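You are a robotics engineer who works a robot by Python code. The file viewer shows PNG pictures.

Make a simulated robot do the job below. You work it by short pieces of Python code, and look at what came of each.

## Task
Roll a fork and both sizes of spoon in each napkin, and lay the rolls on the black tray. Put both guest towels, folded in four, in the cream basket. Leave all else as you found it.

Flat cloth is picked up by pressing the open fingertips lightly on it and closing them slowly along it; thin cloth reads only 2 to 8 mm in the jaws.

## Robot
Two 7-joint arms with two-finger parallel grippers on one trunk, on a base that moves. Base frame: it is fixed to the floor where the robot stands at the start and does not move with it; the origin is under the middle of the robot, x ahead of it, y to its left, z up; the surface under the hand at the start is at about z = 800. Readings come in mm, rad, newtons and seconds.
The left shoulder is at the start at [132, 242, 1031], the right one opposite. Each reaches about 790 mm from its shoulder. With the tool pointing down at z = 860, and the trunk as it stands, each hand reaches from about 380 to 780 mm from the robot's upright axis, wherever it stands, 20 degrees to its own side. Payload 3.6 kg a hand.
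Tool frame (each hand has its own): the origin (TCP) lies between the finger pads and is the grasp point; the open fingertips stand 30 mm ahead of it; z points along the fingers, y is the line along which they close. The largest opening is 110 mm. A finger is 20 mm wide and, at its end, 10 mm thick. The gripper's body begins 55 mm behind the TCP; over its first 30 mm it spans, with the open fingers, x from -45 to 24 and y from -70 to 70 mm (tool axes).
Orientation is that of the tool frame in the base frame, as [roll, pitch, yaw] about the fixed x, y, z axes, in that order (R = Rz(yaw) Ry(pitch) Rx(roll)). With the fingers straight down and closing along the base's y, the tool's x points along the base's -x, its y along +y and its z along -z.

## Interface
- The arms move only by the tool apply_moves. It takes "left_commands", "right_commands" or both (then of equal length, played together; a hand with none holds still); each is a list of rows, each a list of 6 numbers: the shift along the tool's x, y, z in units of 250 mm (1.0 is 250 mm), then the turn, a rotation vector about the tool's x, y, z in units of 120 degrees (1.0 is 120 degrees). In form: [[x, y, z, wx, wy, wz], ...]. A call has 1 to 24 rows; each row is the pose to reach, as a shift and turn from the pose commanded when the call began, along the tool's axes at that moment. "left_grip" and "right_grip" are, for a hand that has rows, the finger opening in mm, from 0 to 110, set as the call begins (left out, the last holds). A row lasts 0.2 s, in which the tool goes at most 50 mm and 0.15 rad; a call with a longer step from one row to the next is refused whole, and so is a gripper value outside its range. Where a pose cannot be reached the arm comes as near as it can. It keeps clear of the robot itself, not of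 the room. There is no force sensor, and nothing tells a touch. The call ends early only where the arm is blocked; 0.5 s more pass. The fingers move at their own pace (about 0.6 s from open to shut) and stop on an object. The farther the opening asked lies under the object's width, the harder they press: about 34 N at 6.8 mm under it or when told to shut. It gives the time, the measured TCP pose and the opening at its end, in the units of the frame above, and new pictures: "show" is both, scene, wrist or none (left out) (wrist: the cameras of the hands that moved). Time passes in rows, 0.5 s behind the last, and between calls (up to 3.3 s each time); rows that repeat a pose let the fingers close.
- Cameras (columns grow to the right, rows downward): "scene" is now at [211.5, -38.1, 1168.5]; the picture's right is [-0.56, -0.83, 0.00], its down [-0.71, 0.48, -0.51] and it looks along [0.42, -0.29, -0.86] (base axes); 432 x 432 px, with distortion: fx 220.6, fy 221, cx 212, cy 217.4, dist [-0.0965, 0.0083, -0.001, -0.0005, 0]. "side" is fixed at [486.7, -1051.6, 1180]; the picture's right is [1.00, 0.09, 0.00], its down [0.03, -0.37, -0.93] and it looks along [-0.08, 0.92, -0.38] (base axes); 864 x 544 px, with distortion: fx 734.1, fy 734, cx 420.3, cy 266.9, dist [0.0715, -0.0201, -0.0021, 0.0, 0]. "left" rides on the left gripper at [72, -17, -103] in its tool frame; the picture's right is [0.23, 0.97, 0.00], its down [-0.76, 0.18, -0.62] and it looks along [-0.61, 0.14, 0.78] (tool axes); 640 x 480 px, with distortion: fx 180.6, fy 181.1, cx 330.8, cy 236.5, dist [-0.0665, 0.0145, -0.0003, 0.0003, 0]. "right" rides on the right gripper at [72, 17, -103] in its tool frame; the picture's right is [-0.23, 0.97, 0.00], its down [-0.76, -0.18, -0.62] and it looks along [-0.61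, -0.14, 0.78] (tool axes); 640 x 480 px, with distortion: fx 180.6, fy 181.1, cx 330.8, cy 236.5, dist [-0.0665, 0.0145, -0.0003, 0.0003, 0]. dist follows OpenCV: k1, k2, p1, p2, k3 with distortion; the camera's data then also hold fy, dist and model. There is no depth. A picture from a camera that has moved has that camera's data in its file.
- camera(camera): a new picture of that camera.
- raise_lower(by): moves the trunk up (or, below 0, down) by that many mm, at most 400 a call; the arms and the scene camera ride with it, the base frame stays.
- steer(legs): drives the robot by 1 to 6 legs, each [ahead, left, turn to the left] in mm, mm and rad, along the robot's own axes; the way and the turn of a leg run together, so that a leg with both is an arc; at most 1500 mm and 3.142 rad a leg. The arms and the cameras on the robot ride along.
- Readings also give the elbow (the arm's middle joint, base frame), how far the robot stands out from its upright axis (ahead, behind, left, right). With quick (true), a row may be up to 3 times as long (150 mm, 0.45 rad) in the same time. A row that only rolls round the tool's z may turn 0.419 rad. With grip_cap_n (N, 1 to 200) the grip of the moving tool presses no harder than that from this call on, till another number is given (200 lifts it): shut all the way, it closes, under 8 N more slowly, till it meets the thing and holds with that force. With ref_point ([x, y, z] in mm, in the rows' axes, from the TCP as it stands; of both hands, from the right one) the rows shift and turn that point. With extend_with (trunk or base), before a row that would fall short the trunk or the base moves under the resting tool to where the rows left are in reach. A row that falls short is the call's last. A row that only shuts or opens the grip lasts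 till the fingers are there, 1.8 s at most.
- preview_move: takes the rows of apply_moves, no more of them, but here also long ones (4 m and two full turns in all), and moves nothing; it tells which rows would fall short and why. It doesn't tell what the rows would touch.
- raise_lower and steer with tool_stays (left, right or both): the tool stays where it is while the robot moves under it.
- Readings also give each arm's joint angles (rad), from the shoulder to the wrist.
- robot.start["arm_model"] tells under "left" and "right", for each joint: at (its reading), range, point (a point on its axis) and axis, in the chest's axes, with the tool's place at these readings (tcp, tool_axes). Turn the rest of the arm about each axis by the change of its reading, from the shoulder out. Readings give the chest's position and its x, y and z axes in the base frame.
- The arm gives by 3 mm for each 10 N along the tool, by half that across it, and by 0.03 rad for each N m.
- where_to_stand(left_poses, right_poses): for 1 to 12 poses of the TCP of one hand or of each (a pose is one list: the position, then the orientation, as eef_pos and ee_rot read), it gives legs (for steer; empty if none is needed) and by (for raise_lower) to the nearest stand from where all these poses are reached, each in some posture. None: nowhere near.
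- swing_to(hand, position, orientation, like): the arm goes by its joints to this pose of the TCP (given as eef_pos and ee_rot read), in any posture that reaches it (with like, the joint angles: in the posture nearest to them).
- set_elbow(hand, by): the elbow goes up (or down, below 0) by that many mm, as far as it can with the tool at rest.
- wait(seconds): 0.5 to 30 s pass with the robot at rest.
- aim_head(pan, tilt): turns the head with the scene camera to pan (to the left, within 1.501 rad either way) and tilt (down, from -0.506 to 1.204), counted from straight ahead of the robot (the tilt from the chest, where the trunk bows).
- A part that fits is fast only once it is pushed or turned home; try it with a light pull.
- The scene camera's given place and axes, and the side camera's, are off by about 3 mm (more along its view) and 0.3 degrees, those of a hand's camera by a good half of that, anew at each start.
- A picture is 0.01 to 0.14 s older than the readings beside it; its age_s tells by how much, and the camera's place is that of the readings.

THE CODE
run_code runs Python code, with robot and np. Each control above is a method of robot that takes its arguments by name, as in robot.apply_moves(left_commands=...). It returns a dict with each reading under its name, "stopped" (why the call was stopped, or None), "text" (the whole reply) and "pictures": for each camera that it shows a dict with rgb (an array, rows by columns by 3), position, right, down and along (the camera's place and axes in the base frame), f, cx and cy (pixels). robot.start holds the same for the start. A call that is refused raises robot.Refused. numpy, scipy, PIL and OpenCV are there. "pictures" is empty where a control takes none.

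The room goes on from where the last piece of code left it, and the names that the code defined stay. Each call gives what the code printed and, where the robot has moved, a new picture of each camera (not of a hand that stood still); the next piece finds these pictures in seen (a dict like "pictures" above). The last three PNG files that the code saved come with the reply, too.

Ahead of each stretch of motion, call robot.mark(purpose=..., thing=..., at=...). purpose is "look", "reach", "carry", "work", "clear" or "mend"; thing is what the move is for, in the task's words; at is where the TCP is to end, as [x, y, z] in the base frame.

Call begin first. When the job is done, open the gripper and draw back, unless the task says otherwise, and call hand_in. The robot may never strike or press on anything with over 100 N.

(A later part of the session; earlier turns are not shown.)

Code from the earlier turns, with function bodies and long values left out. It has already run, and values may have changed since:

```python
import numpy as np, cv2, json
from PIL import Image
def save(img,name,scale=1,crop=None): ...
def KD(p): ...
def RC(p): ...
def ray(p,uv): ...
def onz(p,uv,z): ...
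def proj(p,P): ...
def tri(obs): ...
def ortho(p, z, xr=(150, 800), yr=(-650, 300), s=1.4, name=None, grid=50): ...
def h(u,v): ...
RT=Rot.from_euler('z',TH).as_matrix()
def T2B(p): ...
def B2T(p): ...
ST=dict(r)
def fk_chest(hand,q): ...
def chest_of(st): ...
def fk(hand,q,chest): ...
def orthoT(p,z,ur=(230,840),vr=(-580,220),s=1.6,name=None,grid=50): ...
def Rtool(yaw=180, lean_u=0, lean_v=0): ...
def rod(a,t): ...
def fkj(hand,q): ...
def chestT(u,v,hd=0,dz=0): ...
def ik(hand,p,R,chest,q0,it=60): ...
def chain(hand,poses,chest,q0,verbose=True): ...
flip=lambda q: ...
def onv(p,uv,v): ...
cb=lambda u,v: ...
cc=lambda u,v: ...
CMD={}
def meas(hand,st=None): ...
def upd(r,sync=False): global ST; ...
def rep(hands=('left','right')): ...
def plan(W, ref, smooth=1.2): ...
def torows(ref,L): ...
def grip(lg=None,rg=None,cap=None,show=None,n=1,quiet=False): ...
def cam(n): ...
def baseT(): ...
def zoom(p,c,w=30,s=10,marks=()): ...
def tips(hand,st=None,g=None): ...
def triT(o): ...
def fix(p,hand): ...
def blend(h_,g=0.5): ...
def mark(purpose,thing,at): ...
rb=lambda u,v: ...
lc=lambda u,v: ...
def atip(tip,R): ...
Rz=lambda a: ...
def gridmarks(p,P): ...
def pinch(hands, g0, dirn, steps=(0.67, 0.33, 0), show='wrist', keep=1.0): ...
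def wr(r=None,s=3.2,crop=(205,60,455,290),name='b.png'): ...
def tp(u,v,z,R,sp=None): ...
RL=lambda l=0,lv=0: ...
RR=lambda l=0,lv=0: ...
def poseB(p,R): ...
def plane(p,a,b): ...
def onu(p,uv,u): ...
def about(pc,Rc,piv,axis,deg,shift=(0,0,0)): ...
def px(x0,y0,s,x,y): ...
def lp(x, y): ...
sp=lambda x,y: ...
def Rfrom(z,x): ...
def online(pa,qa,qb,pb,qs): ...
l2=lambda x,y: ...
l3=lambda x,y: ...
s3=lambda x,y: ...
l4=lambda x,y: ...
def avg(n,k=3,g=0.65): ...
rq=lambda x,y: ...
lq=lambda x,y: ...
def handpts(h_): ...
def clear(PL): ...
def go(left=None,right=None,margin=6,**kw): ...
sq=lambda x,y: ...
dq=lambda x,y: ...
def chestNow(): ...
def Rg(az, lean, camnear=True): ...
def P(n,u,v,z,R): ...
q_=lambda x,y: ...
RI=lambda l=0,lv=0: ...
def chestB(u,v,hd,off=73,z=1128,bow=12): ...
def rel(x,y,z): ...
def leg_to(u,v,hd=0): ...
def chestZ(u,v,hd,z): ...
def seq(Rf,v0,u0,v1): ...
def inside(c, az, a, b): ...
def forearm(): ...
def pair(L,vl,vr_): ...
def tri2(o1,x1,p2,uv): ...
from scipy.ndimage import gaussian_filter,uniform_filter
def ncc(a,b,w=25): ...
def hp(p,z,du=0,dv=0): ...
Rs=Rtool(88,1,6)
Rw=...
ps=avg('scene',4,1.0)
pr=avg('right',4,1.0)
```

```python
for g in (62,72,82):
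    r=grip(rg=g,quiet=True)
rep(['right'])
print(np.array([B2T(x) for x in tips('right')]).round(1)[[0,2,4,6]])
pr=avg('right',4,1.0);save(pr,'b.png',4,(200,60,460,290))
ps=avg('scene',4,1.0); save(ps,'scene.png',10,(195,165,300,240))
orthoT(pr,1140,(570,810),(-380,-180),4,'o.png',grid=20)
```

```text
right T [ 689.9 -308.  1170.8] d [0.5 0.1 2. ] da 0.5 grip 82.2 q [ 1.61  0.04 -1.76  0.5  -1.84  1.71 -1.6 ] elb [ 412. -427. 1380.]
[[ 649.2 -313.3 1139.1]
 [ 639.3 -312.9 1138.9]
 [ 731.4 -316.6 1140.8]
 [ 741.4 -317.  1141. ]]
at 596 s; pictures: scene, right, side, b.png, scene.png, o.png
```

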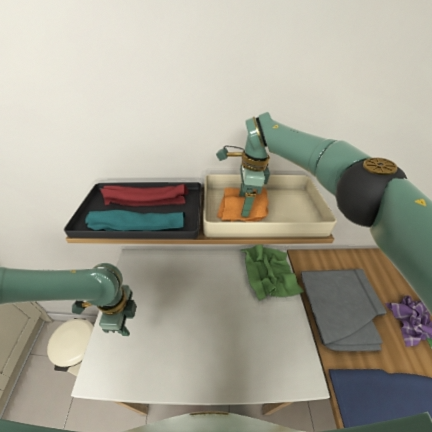

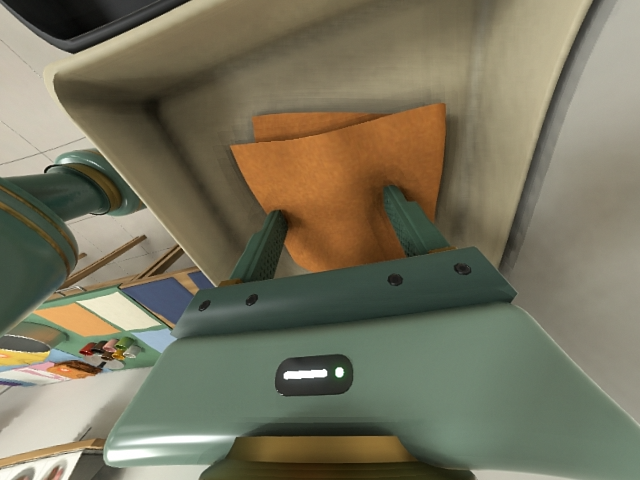

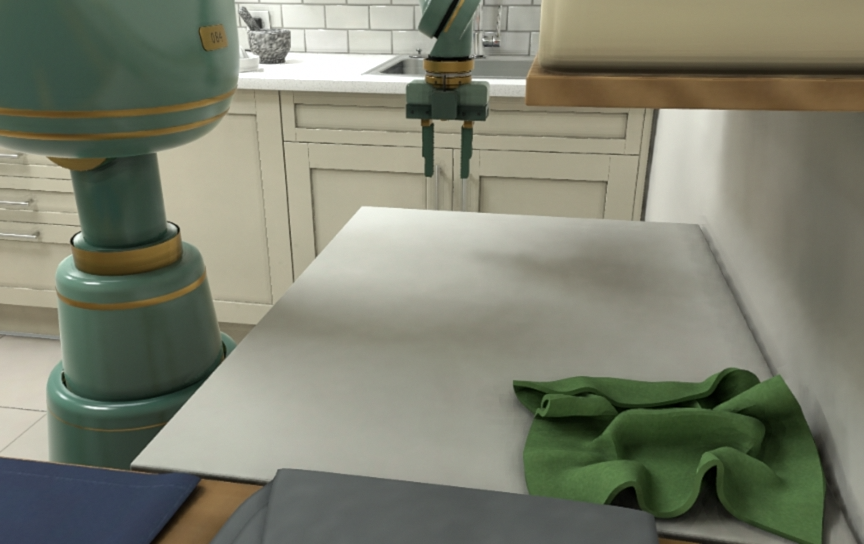

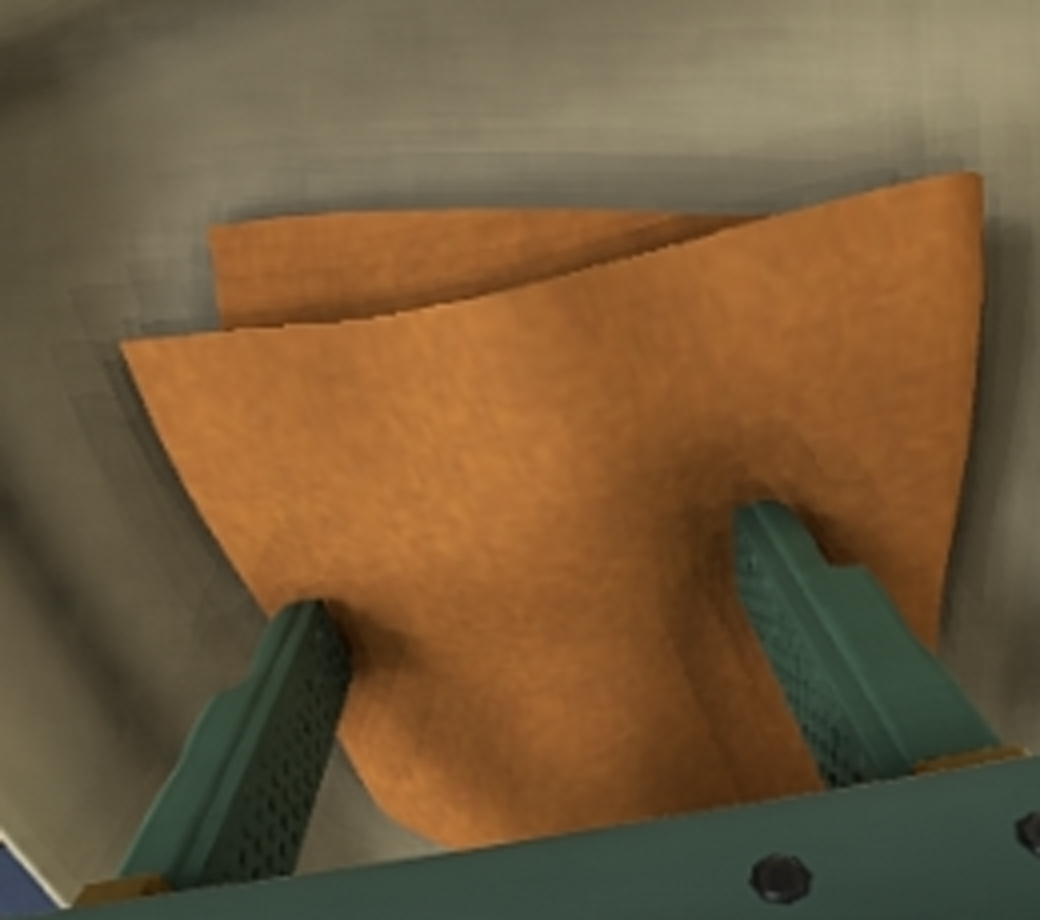

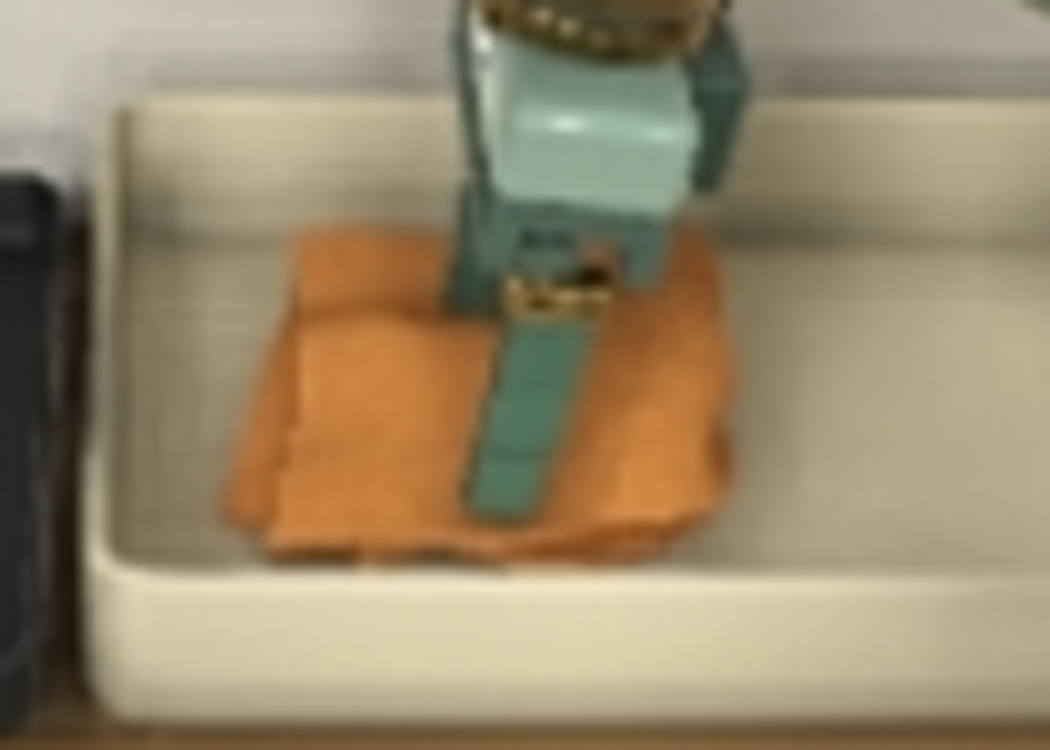

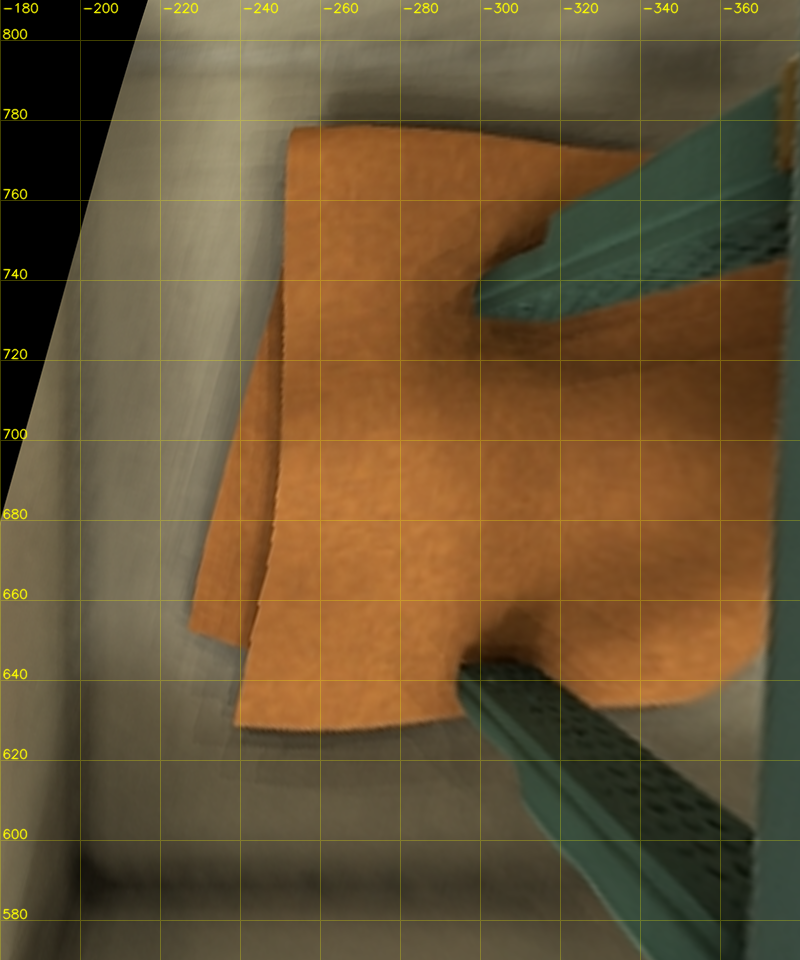

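```python
R2=Rtool(88,1,9)
r=go(right=[tp(688,-285,1139.5,R2,5)],contact=True,smooth=0.6)
pr=avg('right',4,1.0);save(pr,'b.png',4,(200,60,460,290))
ps=avg('scene',4,1.0); save(ps,'scene.png',10,(195,165,300,240))
orthoT(pr,1140,(570,810),(-380,-180),4,'o.png',grid=20)
```

```text
right T [ 687.8 -290.1 1171.9] d [ 0.3 -0.4  2.8] da 0.7 grip 81.4 q [ 1.6   0.03 -1.73  0.5  -1.82  1.68 -1.58] elb [ 413. -424. 1377.]
at 598 s; pictures: scene, right, side, b.png, scene.png, o.png
```

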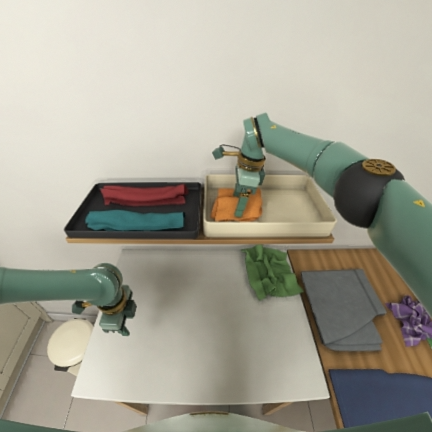

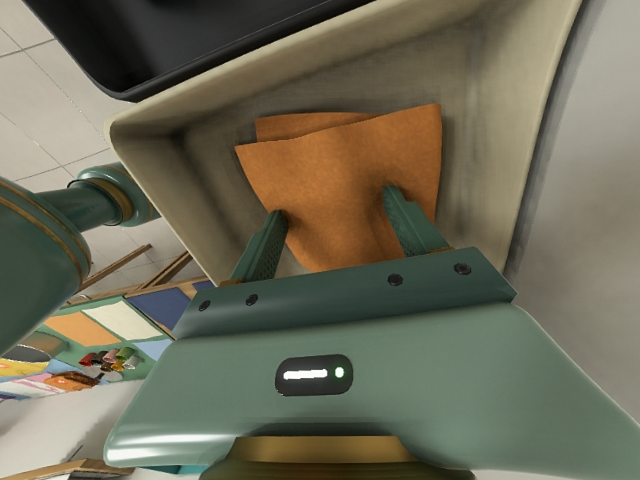

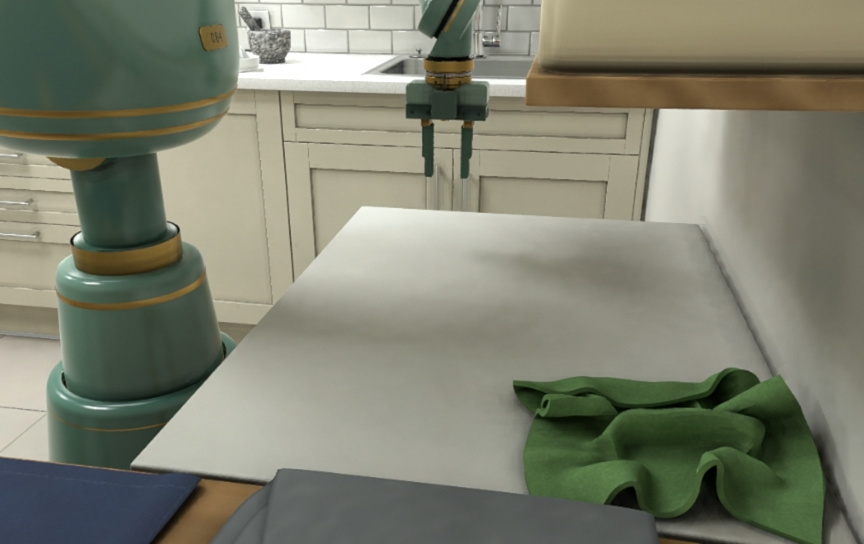

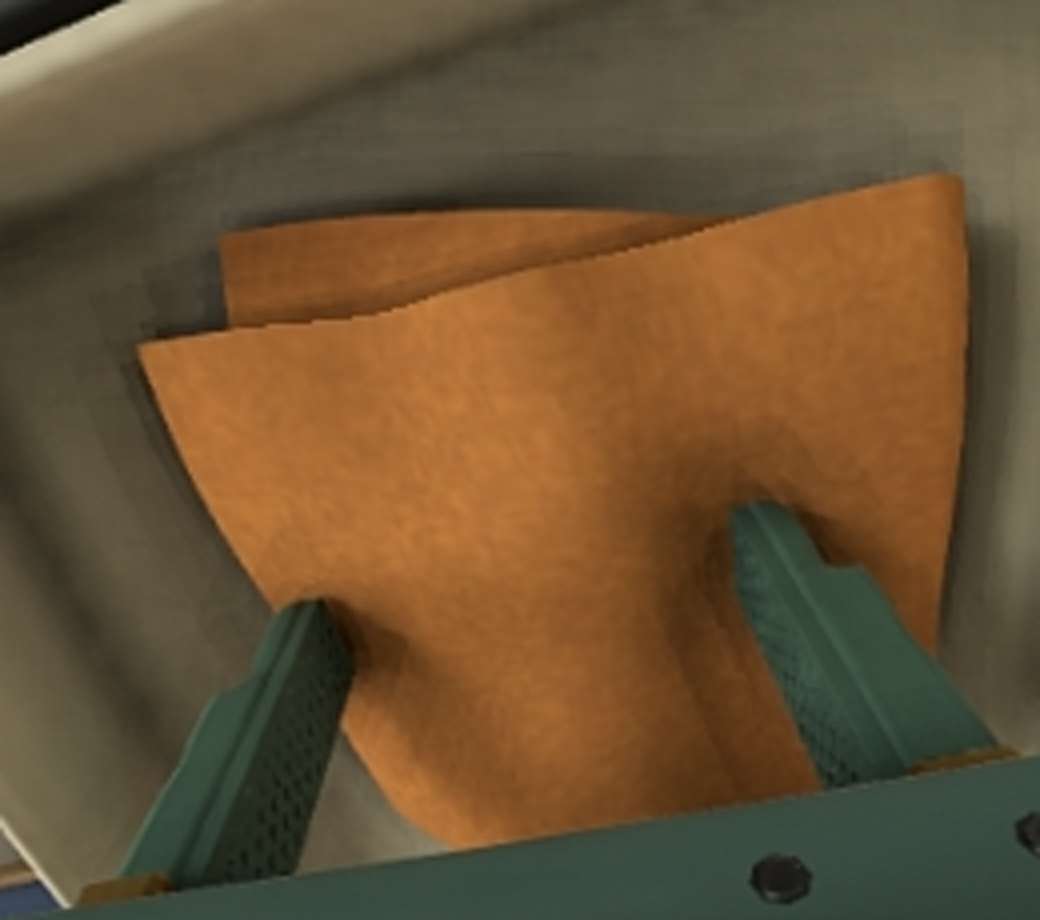

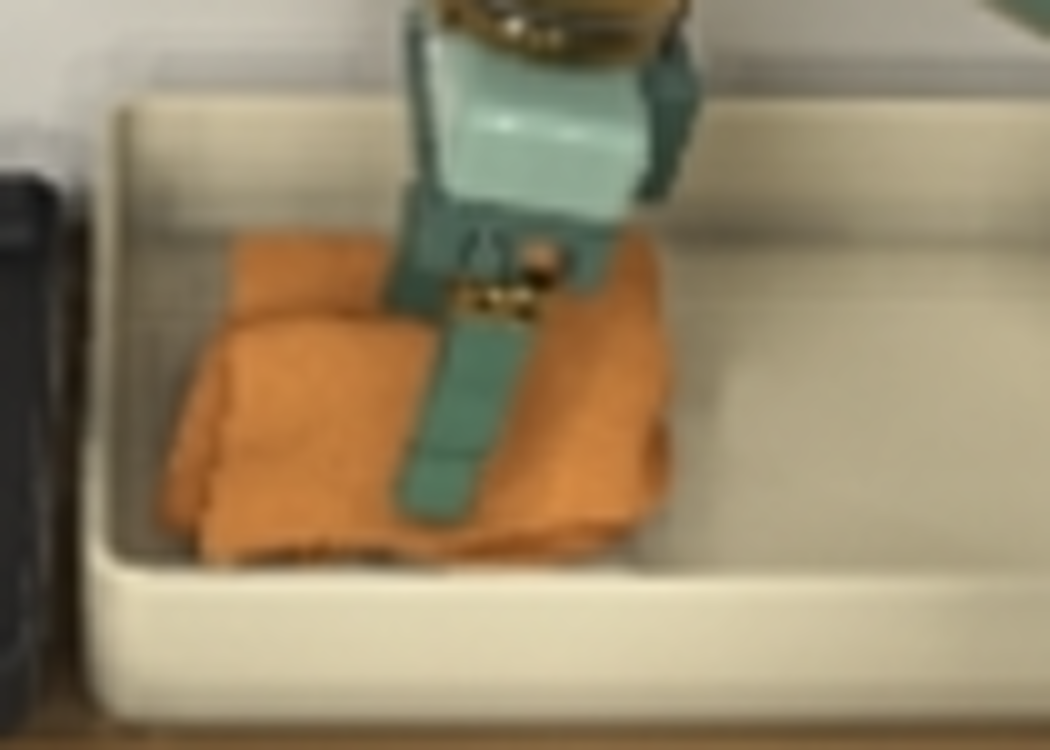

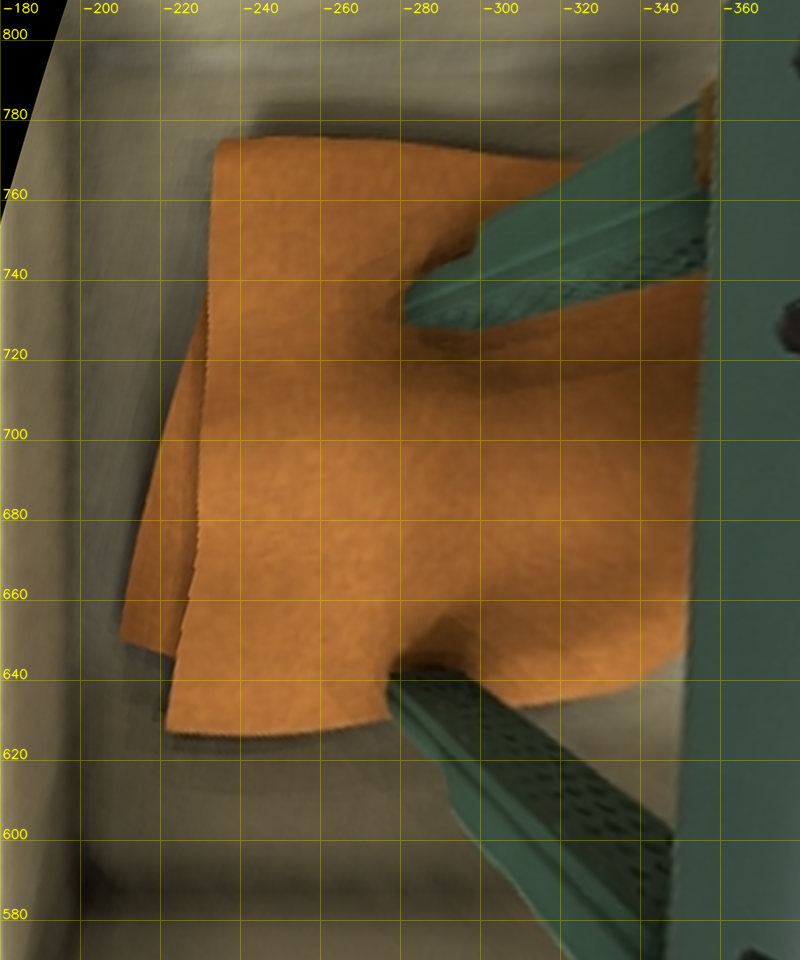

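```python
mark('clear','orange guest towel',(590,-318,1245))
r=go(right=[tp(688,-287,1160,R2,12),tp(680,-305,1208,Rtool(88,3,4),22)],smooth=0.8)
pA=avg('right',10,1.0)
r=go(right=[tp(600,-318,1215,Rtool(88,8,2),30)])
pB=avg('right',10,1.0)
def hmap(pA,pB,ur=(600,800),vr=(-380,-200),z0=1126,e=(0,1),zs=None,step=12):
    n=int((ur[1]-ur[0])*1.5)-1;m=int((vr[1]-vr[0])*1.5)-1
    def hp_(p,z,du=0,dv=0):
        im=orthoT(p,z,(ur[0]+du,ur[1]+du),(vr[0]+dv,vr[1]+dv),1.5,None,grid=0).astype(float)[:n,:m].sum(-1)
        return gaussian_filter(im,0.9)-gaussian_filter(im,3.5)
    zs=np.arange(z0-3,z0+60,1.0);A=[hp_(pA,z) for z in zs];best=[]
    for d in np.arange(-3,3.1,0.75):
        V=np.stack([ncc(a,hp_(pB,z,e[0]*d,e[1]*d),21) for a,z in zip(A,zs)]);best.append((V.max(0)[n//4:-n//4,m//4:-m//4].mean(),d,V))
    s_,d,V=max(best,key=lambda b:b[0]);print('score',round(s_,2),'offset',d)
    V=gaussian_filter(V,(0.7,2,2));H=zs[V.argmax(0)]-z0;C_=V.max(0)
    vs=range(vr[1]-10,vr[0],-10);print('   ',' '.join('%4d'%v for v in vs))
    for u in range(ur[1]-10,ur[0],-step):
        i=int((ur[1]-u)*1.5);print(u,' '.join(('%4d'%H[i,int((vr[1]-v)*1.5)] if C_[i,int((vr[1]-v)*1.5)]>0.5 else '   .') for v in vs))
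hmap(pA,pB)
save(pA,'a.png',4.5,(220,80,450,280));save(pB,'b.png',4.5,(290,60,520,280))
ps=avg('scene',4,1.0); save(ps,'scene.png',10,(195,165,300,240))
```

```text
right T [ 677.2 -308.8 1237.3] d [-1.3 -1.7 -0.6] da 0.2 grip 81.4 q [ 1.76  0.13 -1.78  0.72 -1.86  1.79 -1.51] elb [ 411. -458. 1421.]
right T [ 595.6 -319.5 1242.6] d [-0.2 -0.4 -2.1] da 0.2 grip 81.4 q [ 1.82  0.44 -1.73  1.47 -1.99  1.71 -1.04] elb [ 389. -555. 1436.]
score 0.75 offset 0.75
    -210 -220 -230 -240 -250 -260 -270 -280 -290 -300 -310 -320 -330 -340 -350 -360 -370
790    .    .    .    .    6    6    6    6   33    7    .   28    .    7   29   31    .
778    .    .    .   20   20    .    .    .    .    .    .   31    .    .    .    .    .
766    .   35   22   21   21   22   23   24   24   24   25   28    .   26    .    .    .
754    .    5   26   28   30   30   30   30   30    .    .    .    .    .    .    .    .
742    .    9   27   31   31   32   32   32   33   33   34    .    .    .    .    .    .
730    0   14   28   31   32   33   34   36   36   35   35    .    .    .    .    .    .
718    7   20   26   32   34   36   38   40   40   39   39   39    .   48   49   46   40
706   11   21   23   34   37   39   41   42   43   43   43   45    .   50   51   48   34
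694   12   17   22   34   37   38   41   42   43   45   47   49   51   55   54   50    .
682   12   14   25   29   30   32   35   38   40   43   46   50   52    .   55   54    .
670   10   14   20   24   25   29   30   32   34   37   42   45    .    .    .    .    .
658   11   19   20   23   24   26   27   29   28   30   35   39    .    .   21    .    .
646    9   22   21   22   24   25   25   25   25   26    .    .    .   19   18   16    .
634   59   18   16   17   18   19   20   20   20   20   20   19   18   18   19    .    .
622   45   13   14   16   17   19   20   20   20   18   12    9    .    .    .   33    .
610   44   15   18   19   20   22   23   23   21   20    .    .    .    .    .    .    .
at 601 s; pictures: scene, right, side, a.png, b.png, scene.png
```

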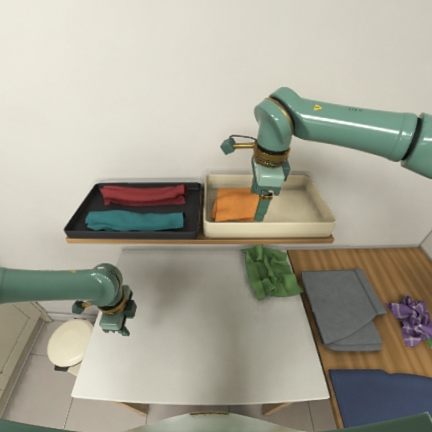

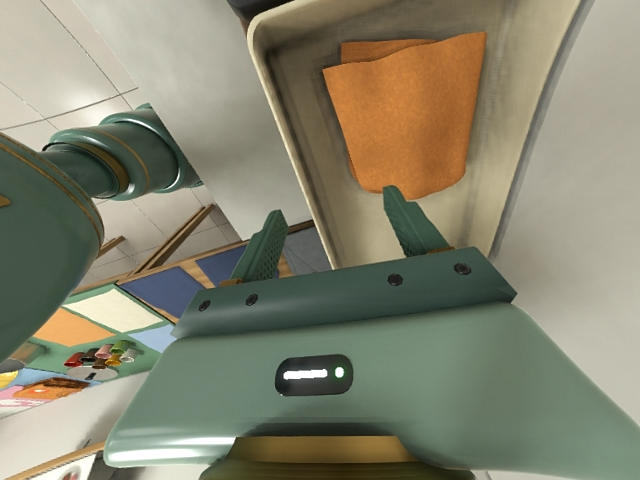

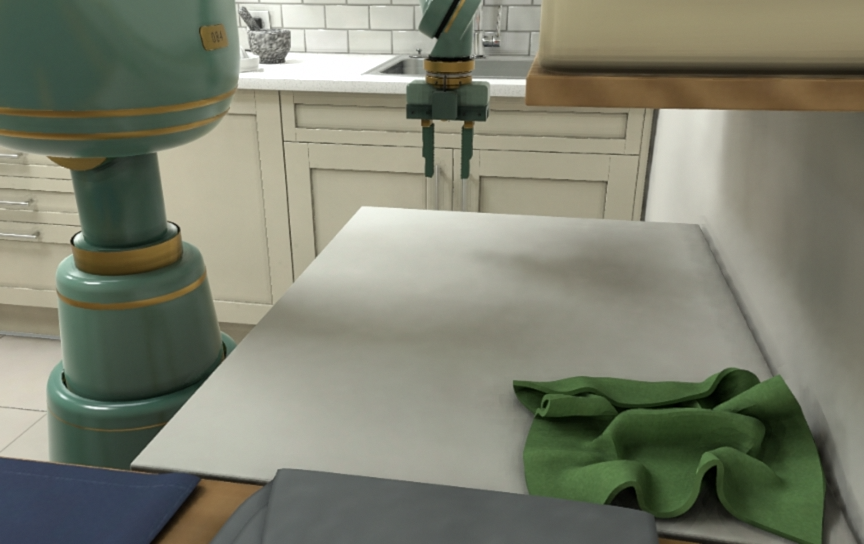

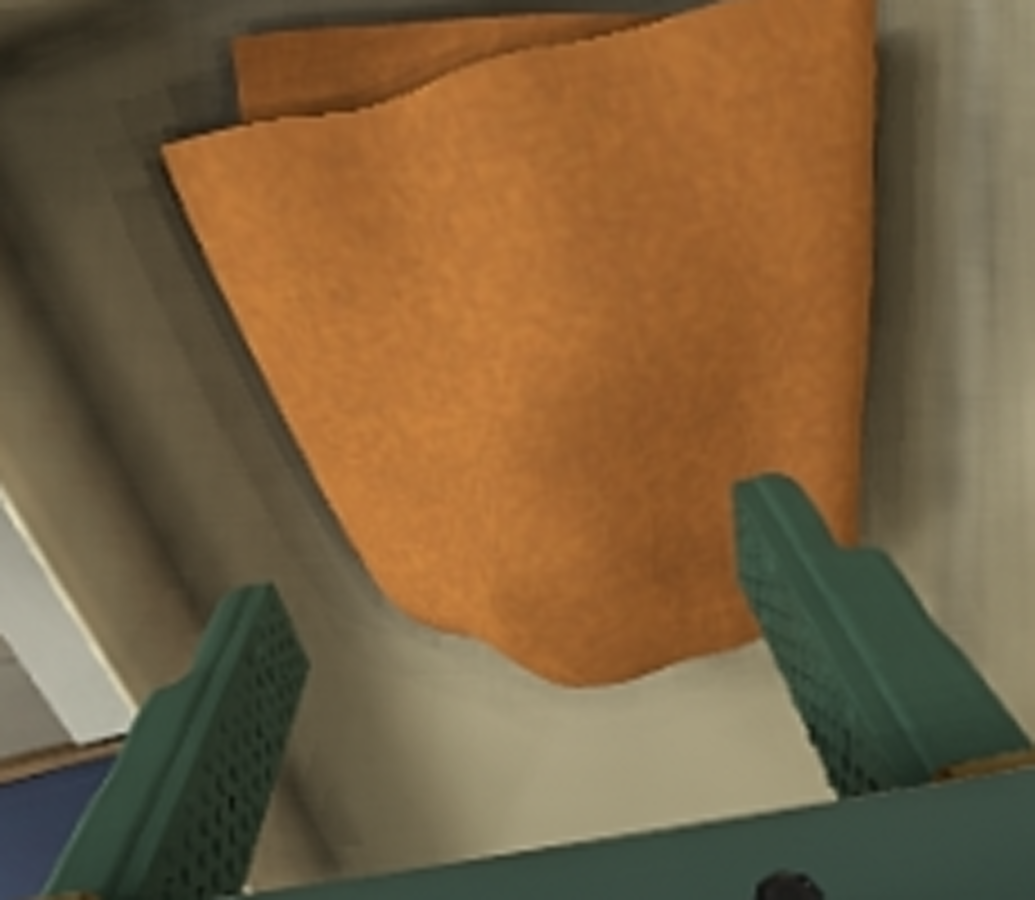

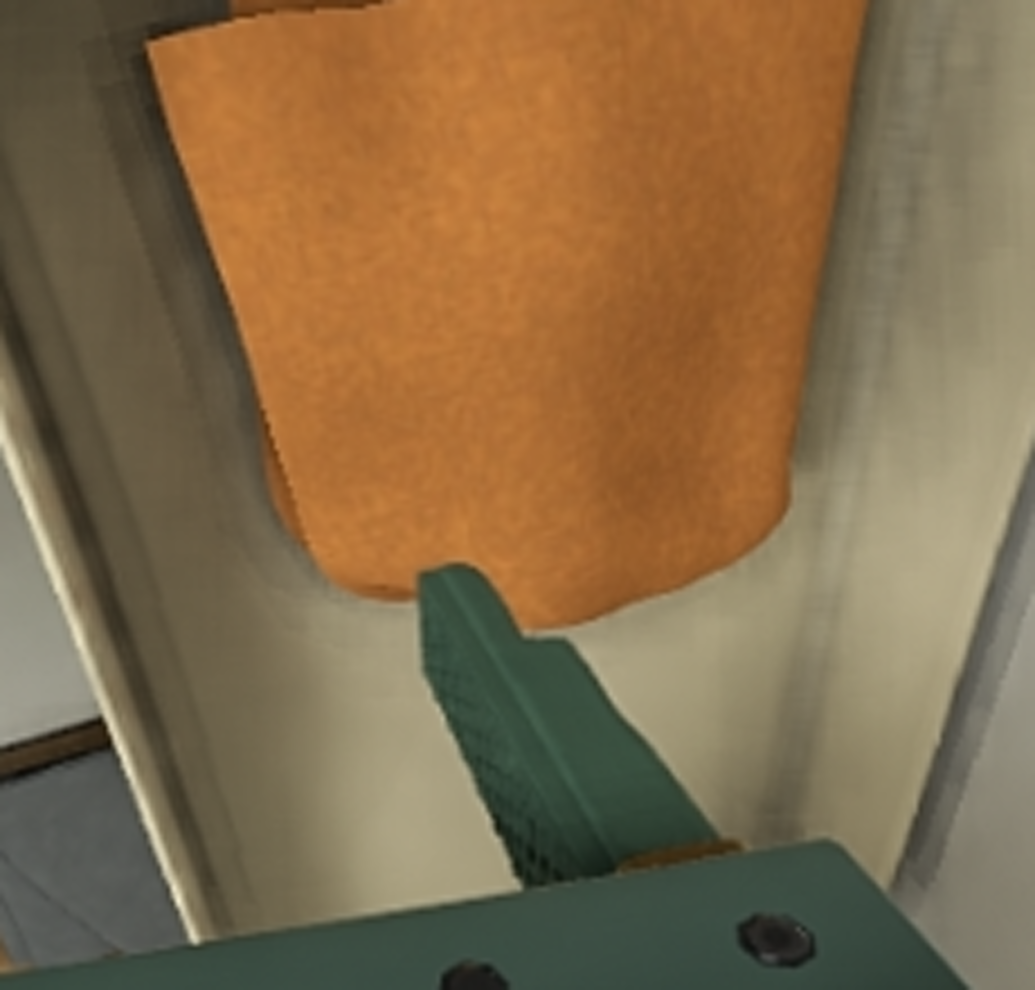

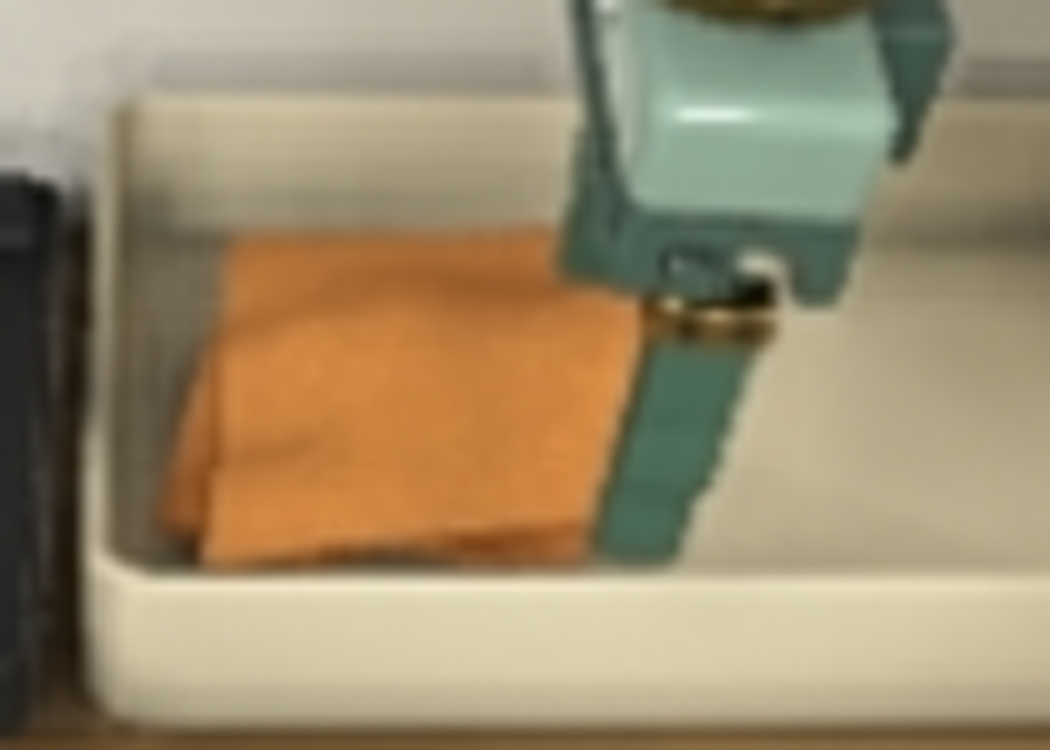

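```python
Rg1=Rtool(0,3,52)
Rw=[tp(650,-365,1232,Rtool(45,7,22),36),tp(691,-378,1205,Rtool(4,4,48),30),tp(692,-368,1170,Rg1,14)]
PL=go(right=Rw,dry=True)
q=chain('right',[('w%d'%i,w[0],w[1]) for i,w in enumerate(Rw)]+[P('in',692,-328,1161,Rg1),P('up',680,-340,1275,Rtool(0,8,5)),P('out',680,-590,1290,Rtool(0,8,0)),P('low',680,-590,1250,Rtool(0,6,-5)),P('rim',675,-515,1210,Rtool(0,6,-25)),P('in',672,-420,1160,Rtool(0,8,-35)),P('end',672,-250,1152,Rtool(0,15,-25))],chestNow(),ST['right_joint angles'])
mark('mend','orange guest towel',(690,-352,1180))
r=go(right=Rw,rg=52)
pr=avg('right',4,1.0);save(pr,'b.png',4,(200,60,460,290))
ps=avg('scene',4,1.0); save(ps,'scene.png',10,(195,160,310,240))
print(np.array([B2T(x) for x in tips('right')]).round(1)[[0,2,4,6]])
```

```text
clearance {'right': (19.0, 'body', 'basket right', 16)}
17 rows; every row is in reach
r w0             err    0   0 q [ 1.7  0.6 -1.5  1.2 -1.8  1.6 -0.6] elb [ 377. -595. 1400.] wr [ 623. -447. 1434.]
r w1             err    0   0 q [ 1.5  0.5 -1.3  0.7 -1.5  1.7 -0.4] elb [ 388. -570. 1347.] wr [ 676. -541. 1352.]
r w2             err    0   0 q [ 1.4  0.4 -1.3  0.6 -1.4  1.7 -0.5] elb [ 392. -551. 1327.] wr [ 680. -541. 1305.]
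r in             err    0   0 q [ 1.4  0.4 -1.3  0.6 -1.4  1.6 -0.4] elb [ 394. -539. 1318.] wr [ 680. -501. 1296.]
r up             err    0   0 q [ 1.9  0.3 -1.7  0.9 -1.9  1.8  0.1] elb [ 400. -502. 1457.] wr [ 649. -359. 1492.]
r out            err    0   0 q [ 1.9  0.6 -1.9  0.7 -1.9  1.9 -0.5] elb [ 364. -598. 1463.] wr [ 649. -590. 1508.]
r low            err    0   0 q [ 1.9  0.6 -1.9  0.8 -2.   1.8 -0.4] elb [ 369. -596. 1448.] wr [ 657. -571. 1468.]
r rim            err    0   0 q [ 1.9  0.4 -2.   1.  -2.2  1.9 -0. ] elb [ 392. -544. 1447.] wr [ 652. -423. 1408.]
r in             err    0   0 q [ 1.8  0.1 -2.1  0.9 -2.3  1.9  0.1] elb [ 413. -456. 1414.] wr [ 641. -295. 1338.]
r end            err    0   0 q [ 1.7 -0.2 -2.   0.6 -2.3  1.8  0.2] elb [ 398. -347. 1387.] wr [ 615. -160. 1345.]
right T [ 690.6 -392.3 1189.6] d [ 0.2 -0.7  1.2] da 0.2 grip 51.8 q [ 1.39  0.43 -1.28  0.58 -1.44  1.66 -0.46] elb [ 391. -553. 1328.]
[[ 682.2 -352.4 1191.4]
 [ 682.2 -346.2 1199.3]
 [ 682.2 -384.1 1150.5]
 [ 682.2 -390.2 1142.6]]
at 605 s; pictures: scene, right, side, b.png, scene.png
```

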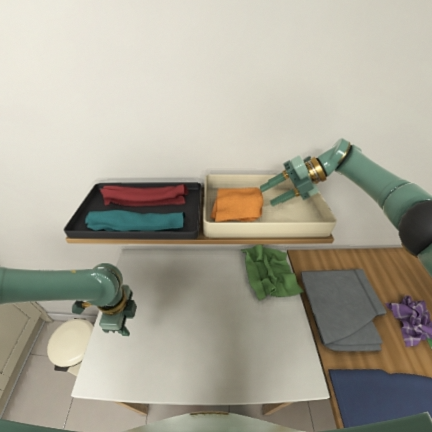

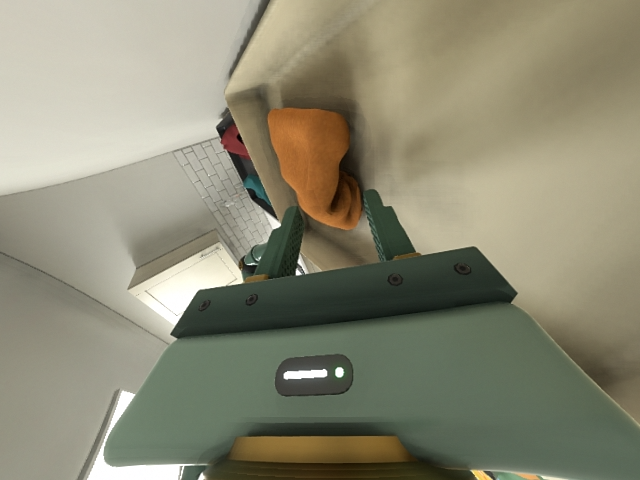

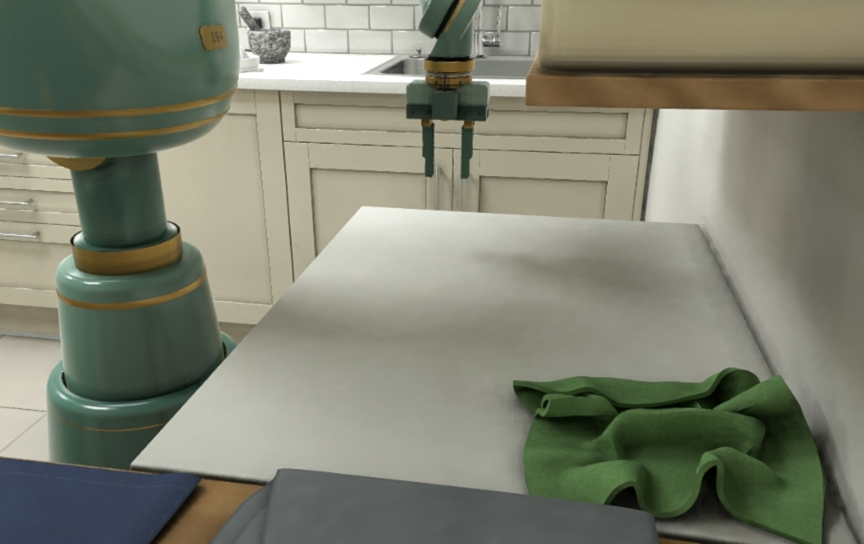

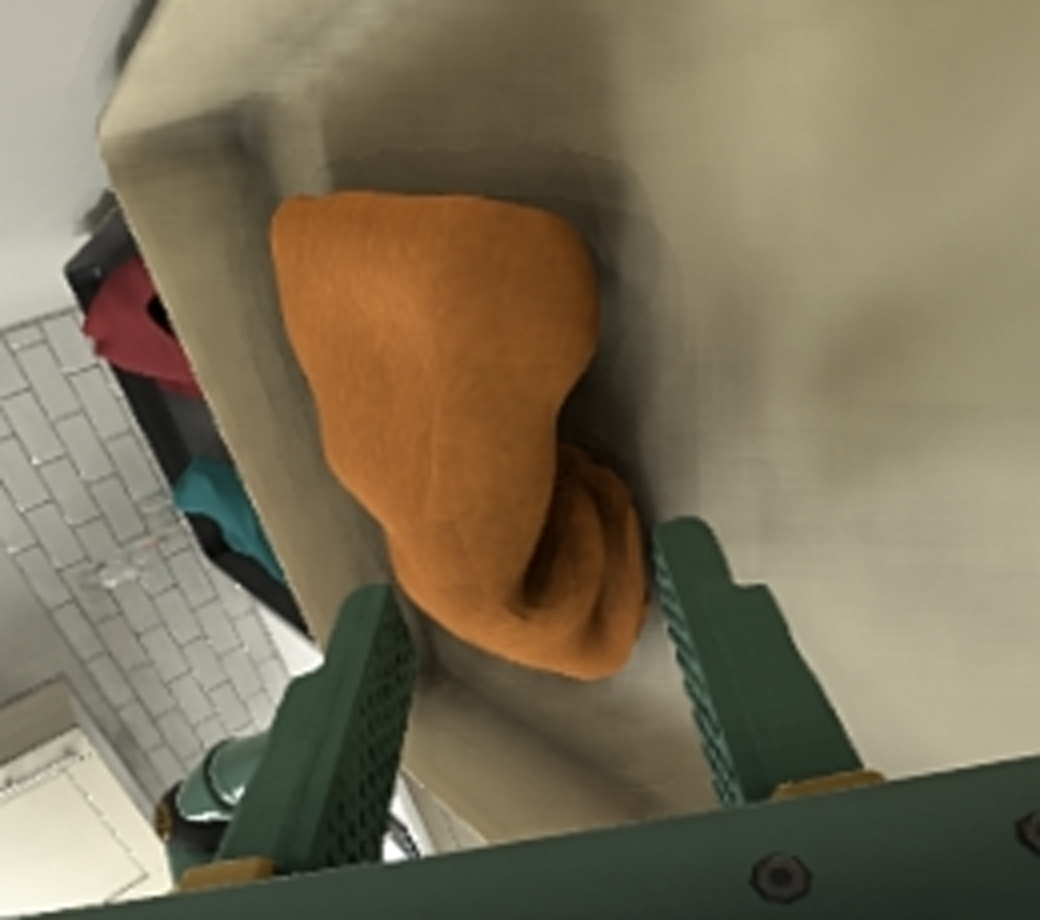

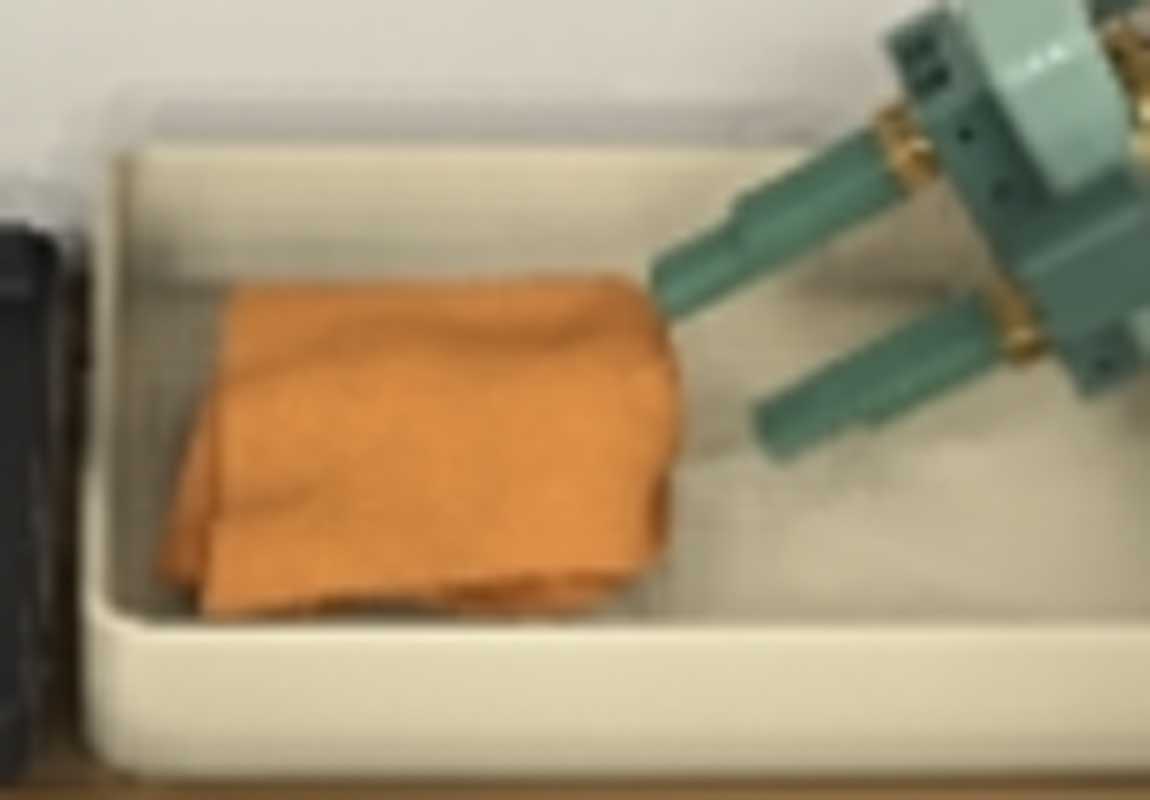

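```python
def onv(p,uv,v):
    o=B2T(p['position']);d=B2T(onz(p,uv,1000))-o;return (o+d*((v-o[1])/d[1])).round(1)
print(B2T(pr['position']))
for n,c in(('far end bottom',(597,320)),('under1',(562,405)),('under2',(552,480)),('pleat top',(522,600)),('pleat far end',(575,445)),('pleat floor',(640,540)),('near end',(600,678)),('top far',(440,300)),('top mid',(435,470)),('crown',(450,590))):
    uv=(200+c[0]/4,60+c[1]/4);print(n,onv(pr,uv,-335),onv(pr,uv,-355))
# elevation view of the spine
us=np.arange(790,610,-0.2);zz=np.arange(1195,1115,-0.2);U,Z=np.meshgrid(us,zz)
uv=proj(pr,np.stack([U,np.full_like(U,-350),Z],-1)@RT.T).astype(np.float32)
im=cv2.remap(np.ascontiguousarray(pr['rgb']),uv[...,0],uv[...,1],cv2.INTER_CUBIC)
for u in range(620,790,20): cv2.line(im,(int((790-u)*5),0),(int((790-u)*5),400),(255,255,0),1);cv2.putText(im,str(u),(int((790-u)*5)+2,12),0,0.42,(255,255,0),1)
for z in range(1120,1195,10): cv2.line(im,(0,int((1195-z)*5)),(900,int((1195-z)*5)),(255,255,0),1);cv2.putText(im,str(z),(2,int((1195-z)*5)-2),0,0.42,(255,255,0),1)
Image.fromarray(im).save('a.png')
orthoT(pB,1160,(600,800),(-400,-200),4,'o.png',grid=20)
```

```text
[ 757.8715005  -484.94968386 1243.1415    ]
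far end bottom [ 730.3 -335.  1114.4] [ 733.9 -355.  1131.6]
under1 [ 714.6 -335.  1130. ] [ 720.3 -355.  1145.1]
under2 [ 698.1 -335.  1137.8] [ 706.1 -355.  1151.8]
pleat top [ 671.9 -335.  1155.4] [ 683.3 -355.  1167.1]
pleat far end [ 703.9 -335.  1128.4] [ 711.1 -355.  1143.7]
pleat floor [ 669.9 -335.  1111.6] [ 681.6 -355.  1129.2]
near end [ 634.8 -335.  1135.6] [ 651.2 -355.  1150. ]
top far [ 745.2 -335.  1156.2] [ 746.9 -355.  1167.8]
top mid [ 712.6 -335.  1168.9] [ 718.7 -355.  1178.8]
crown [ 684.3 -335.  1174.5] [ 694.1 -355.  1183.7]
at 605 s; pictures: a.png, o.png
```

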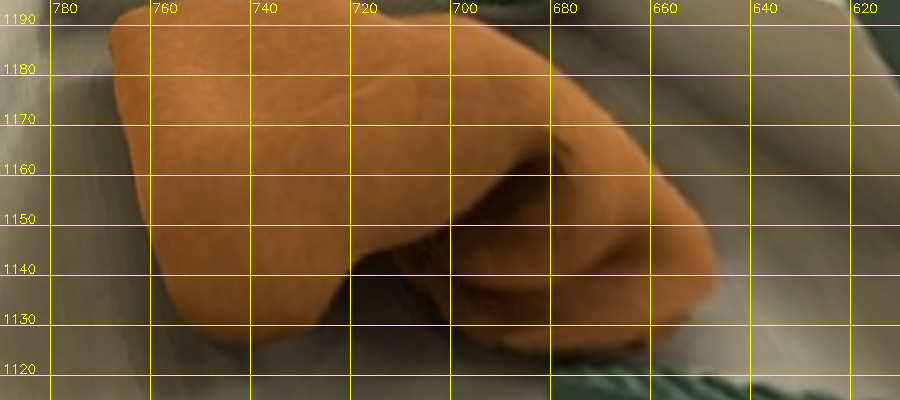

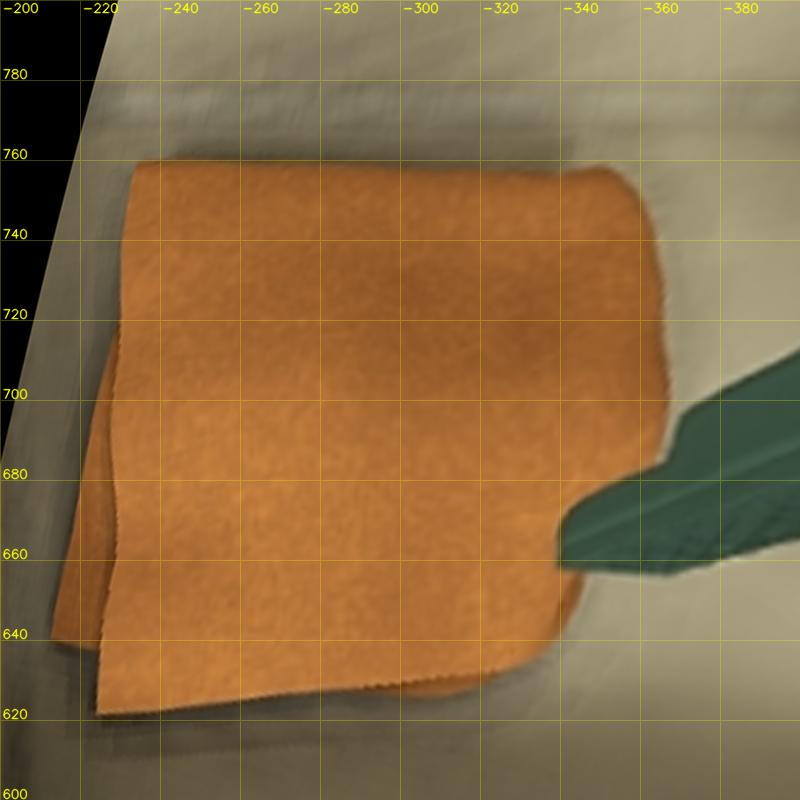

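```python
r=go(right=[tp(703,-364,1163,Rg1,10),tp(703,-332,1163,Rg1,10)],smooth=0.8)
pr=avg('right',3,1.0);save(pr,'a.png',4,(200,60,460,290))
r=grip(rg=0,n=2)
pr=avg('right',4,1.0);save(pr,'b.png',4,(200,60,460,290))
ps=avg('scene',4,1.0); save(ps,'scene.png',10,(195,160,310,240))
```

```text
right T [ 700.2 -356.1 1180.1] d [-1.2 -0.5 -1.3] da 0.2 grip 51.8 q [ 1.4   0.31 -1.28  0.46 -1.44  1.63 -0.47] elb [ 404. -518. 1324.]
right T [ 700.6 -355.9 1180.3] d [-0.9 -0.3 -1.1] da 0.3 grip 11.9 q [ 1.4   0.3  -1.28  0.44 -1.44  1.64 -0.48] elb [ 402. -513. 1326.]
at 609 s; pictures: scene, right, side, a.png, b.png, scene.png
```

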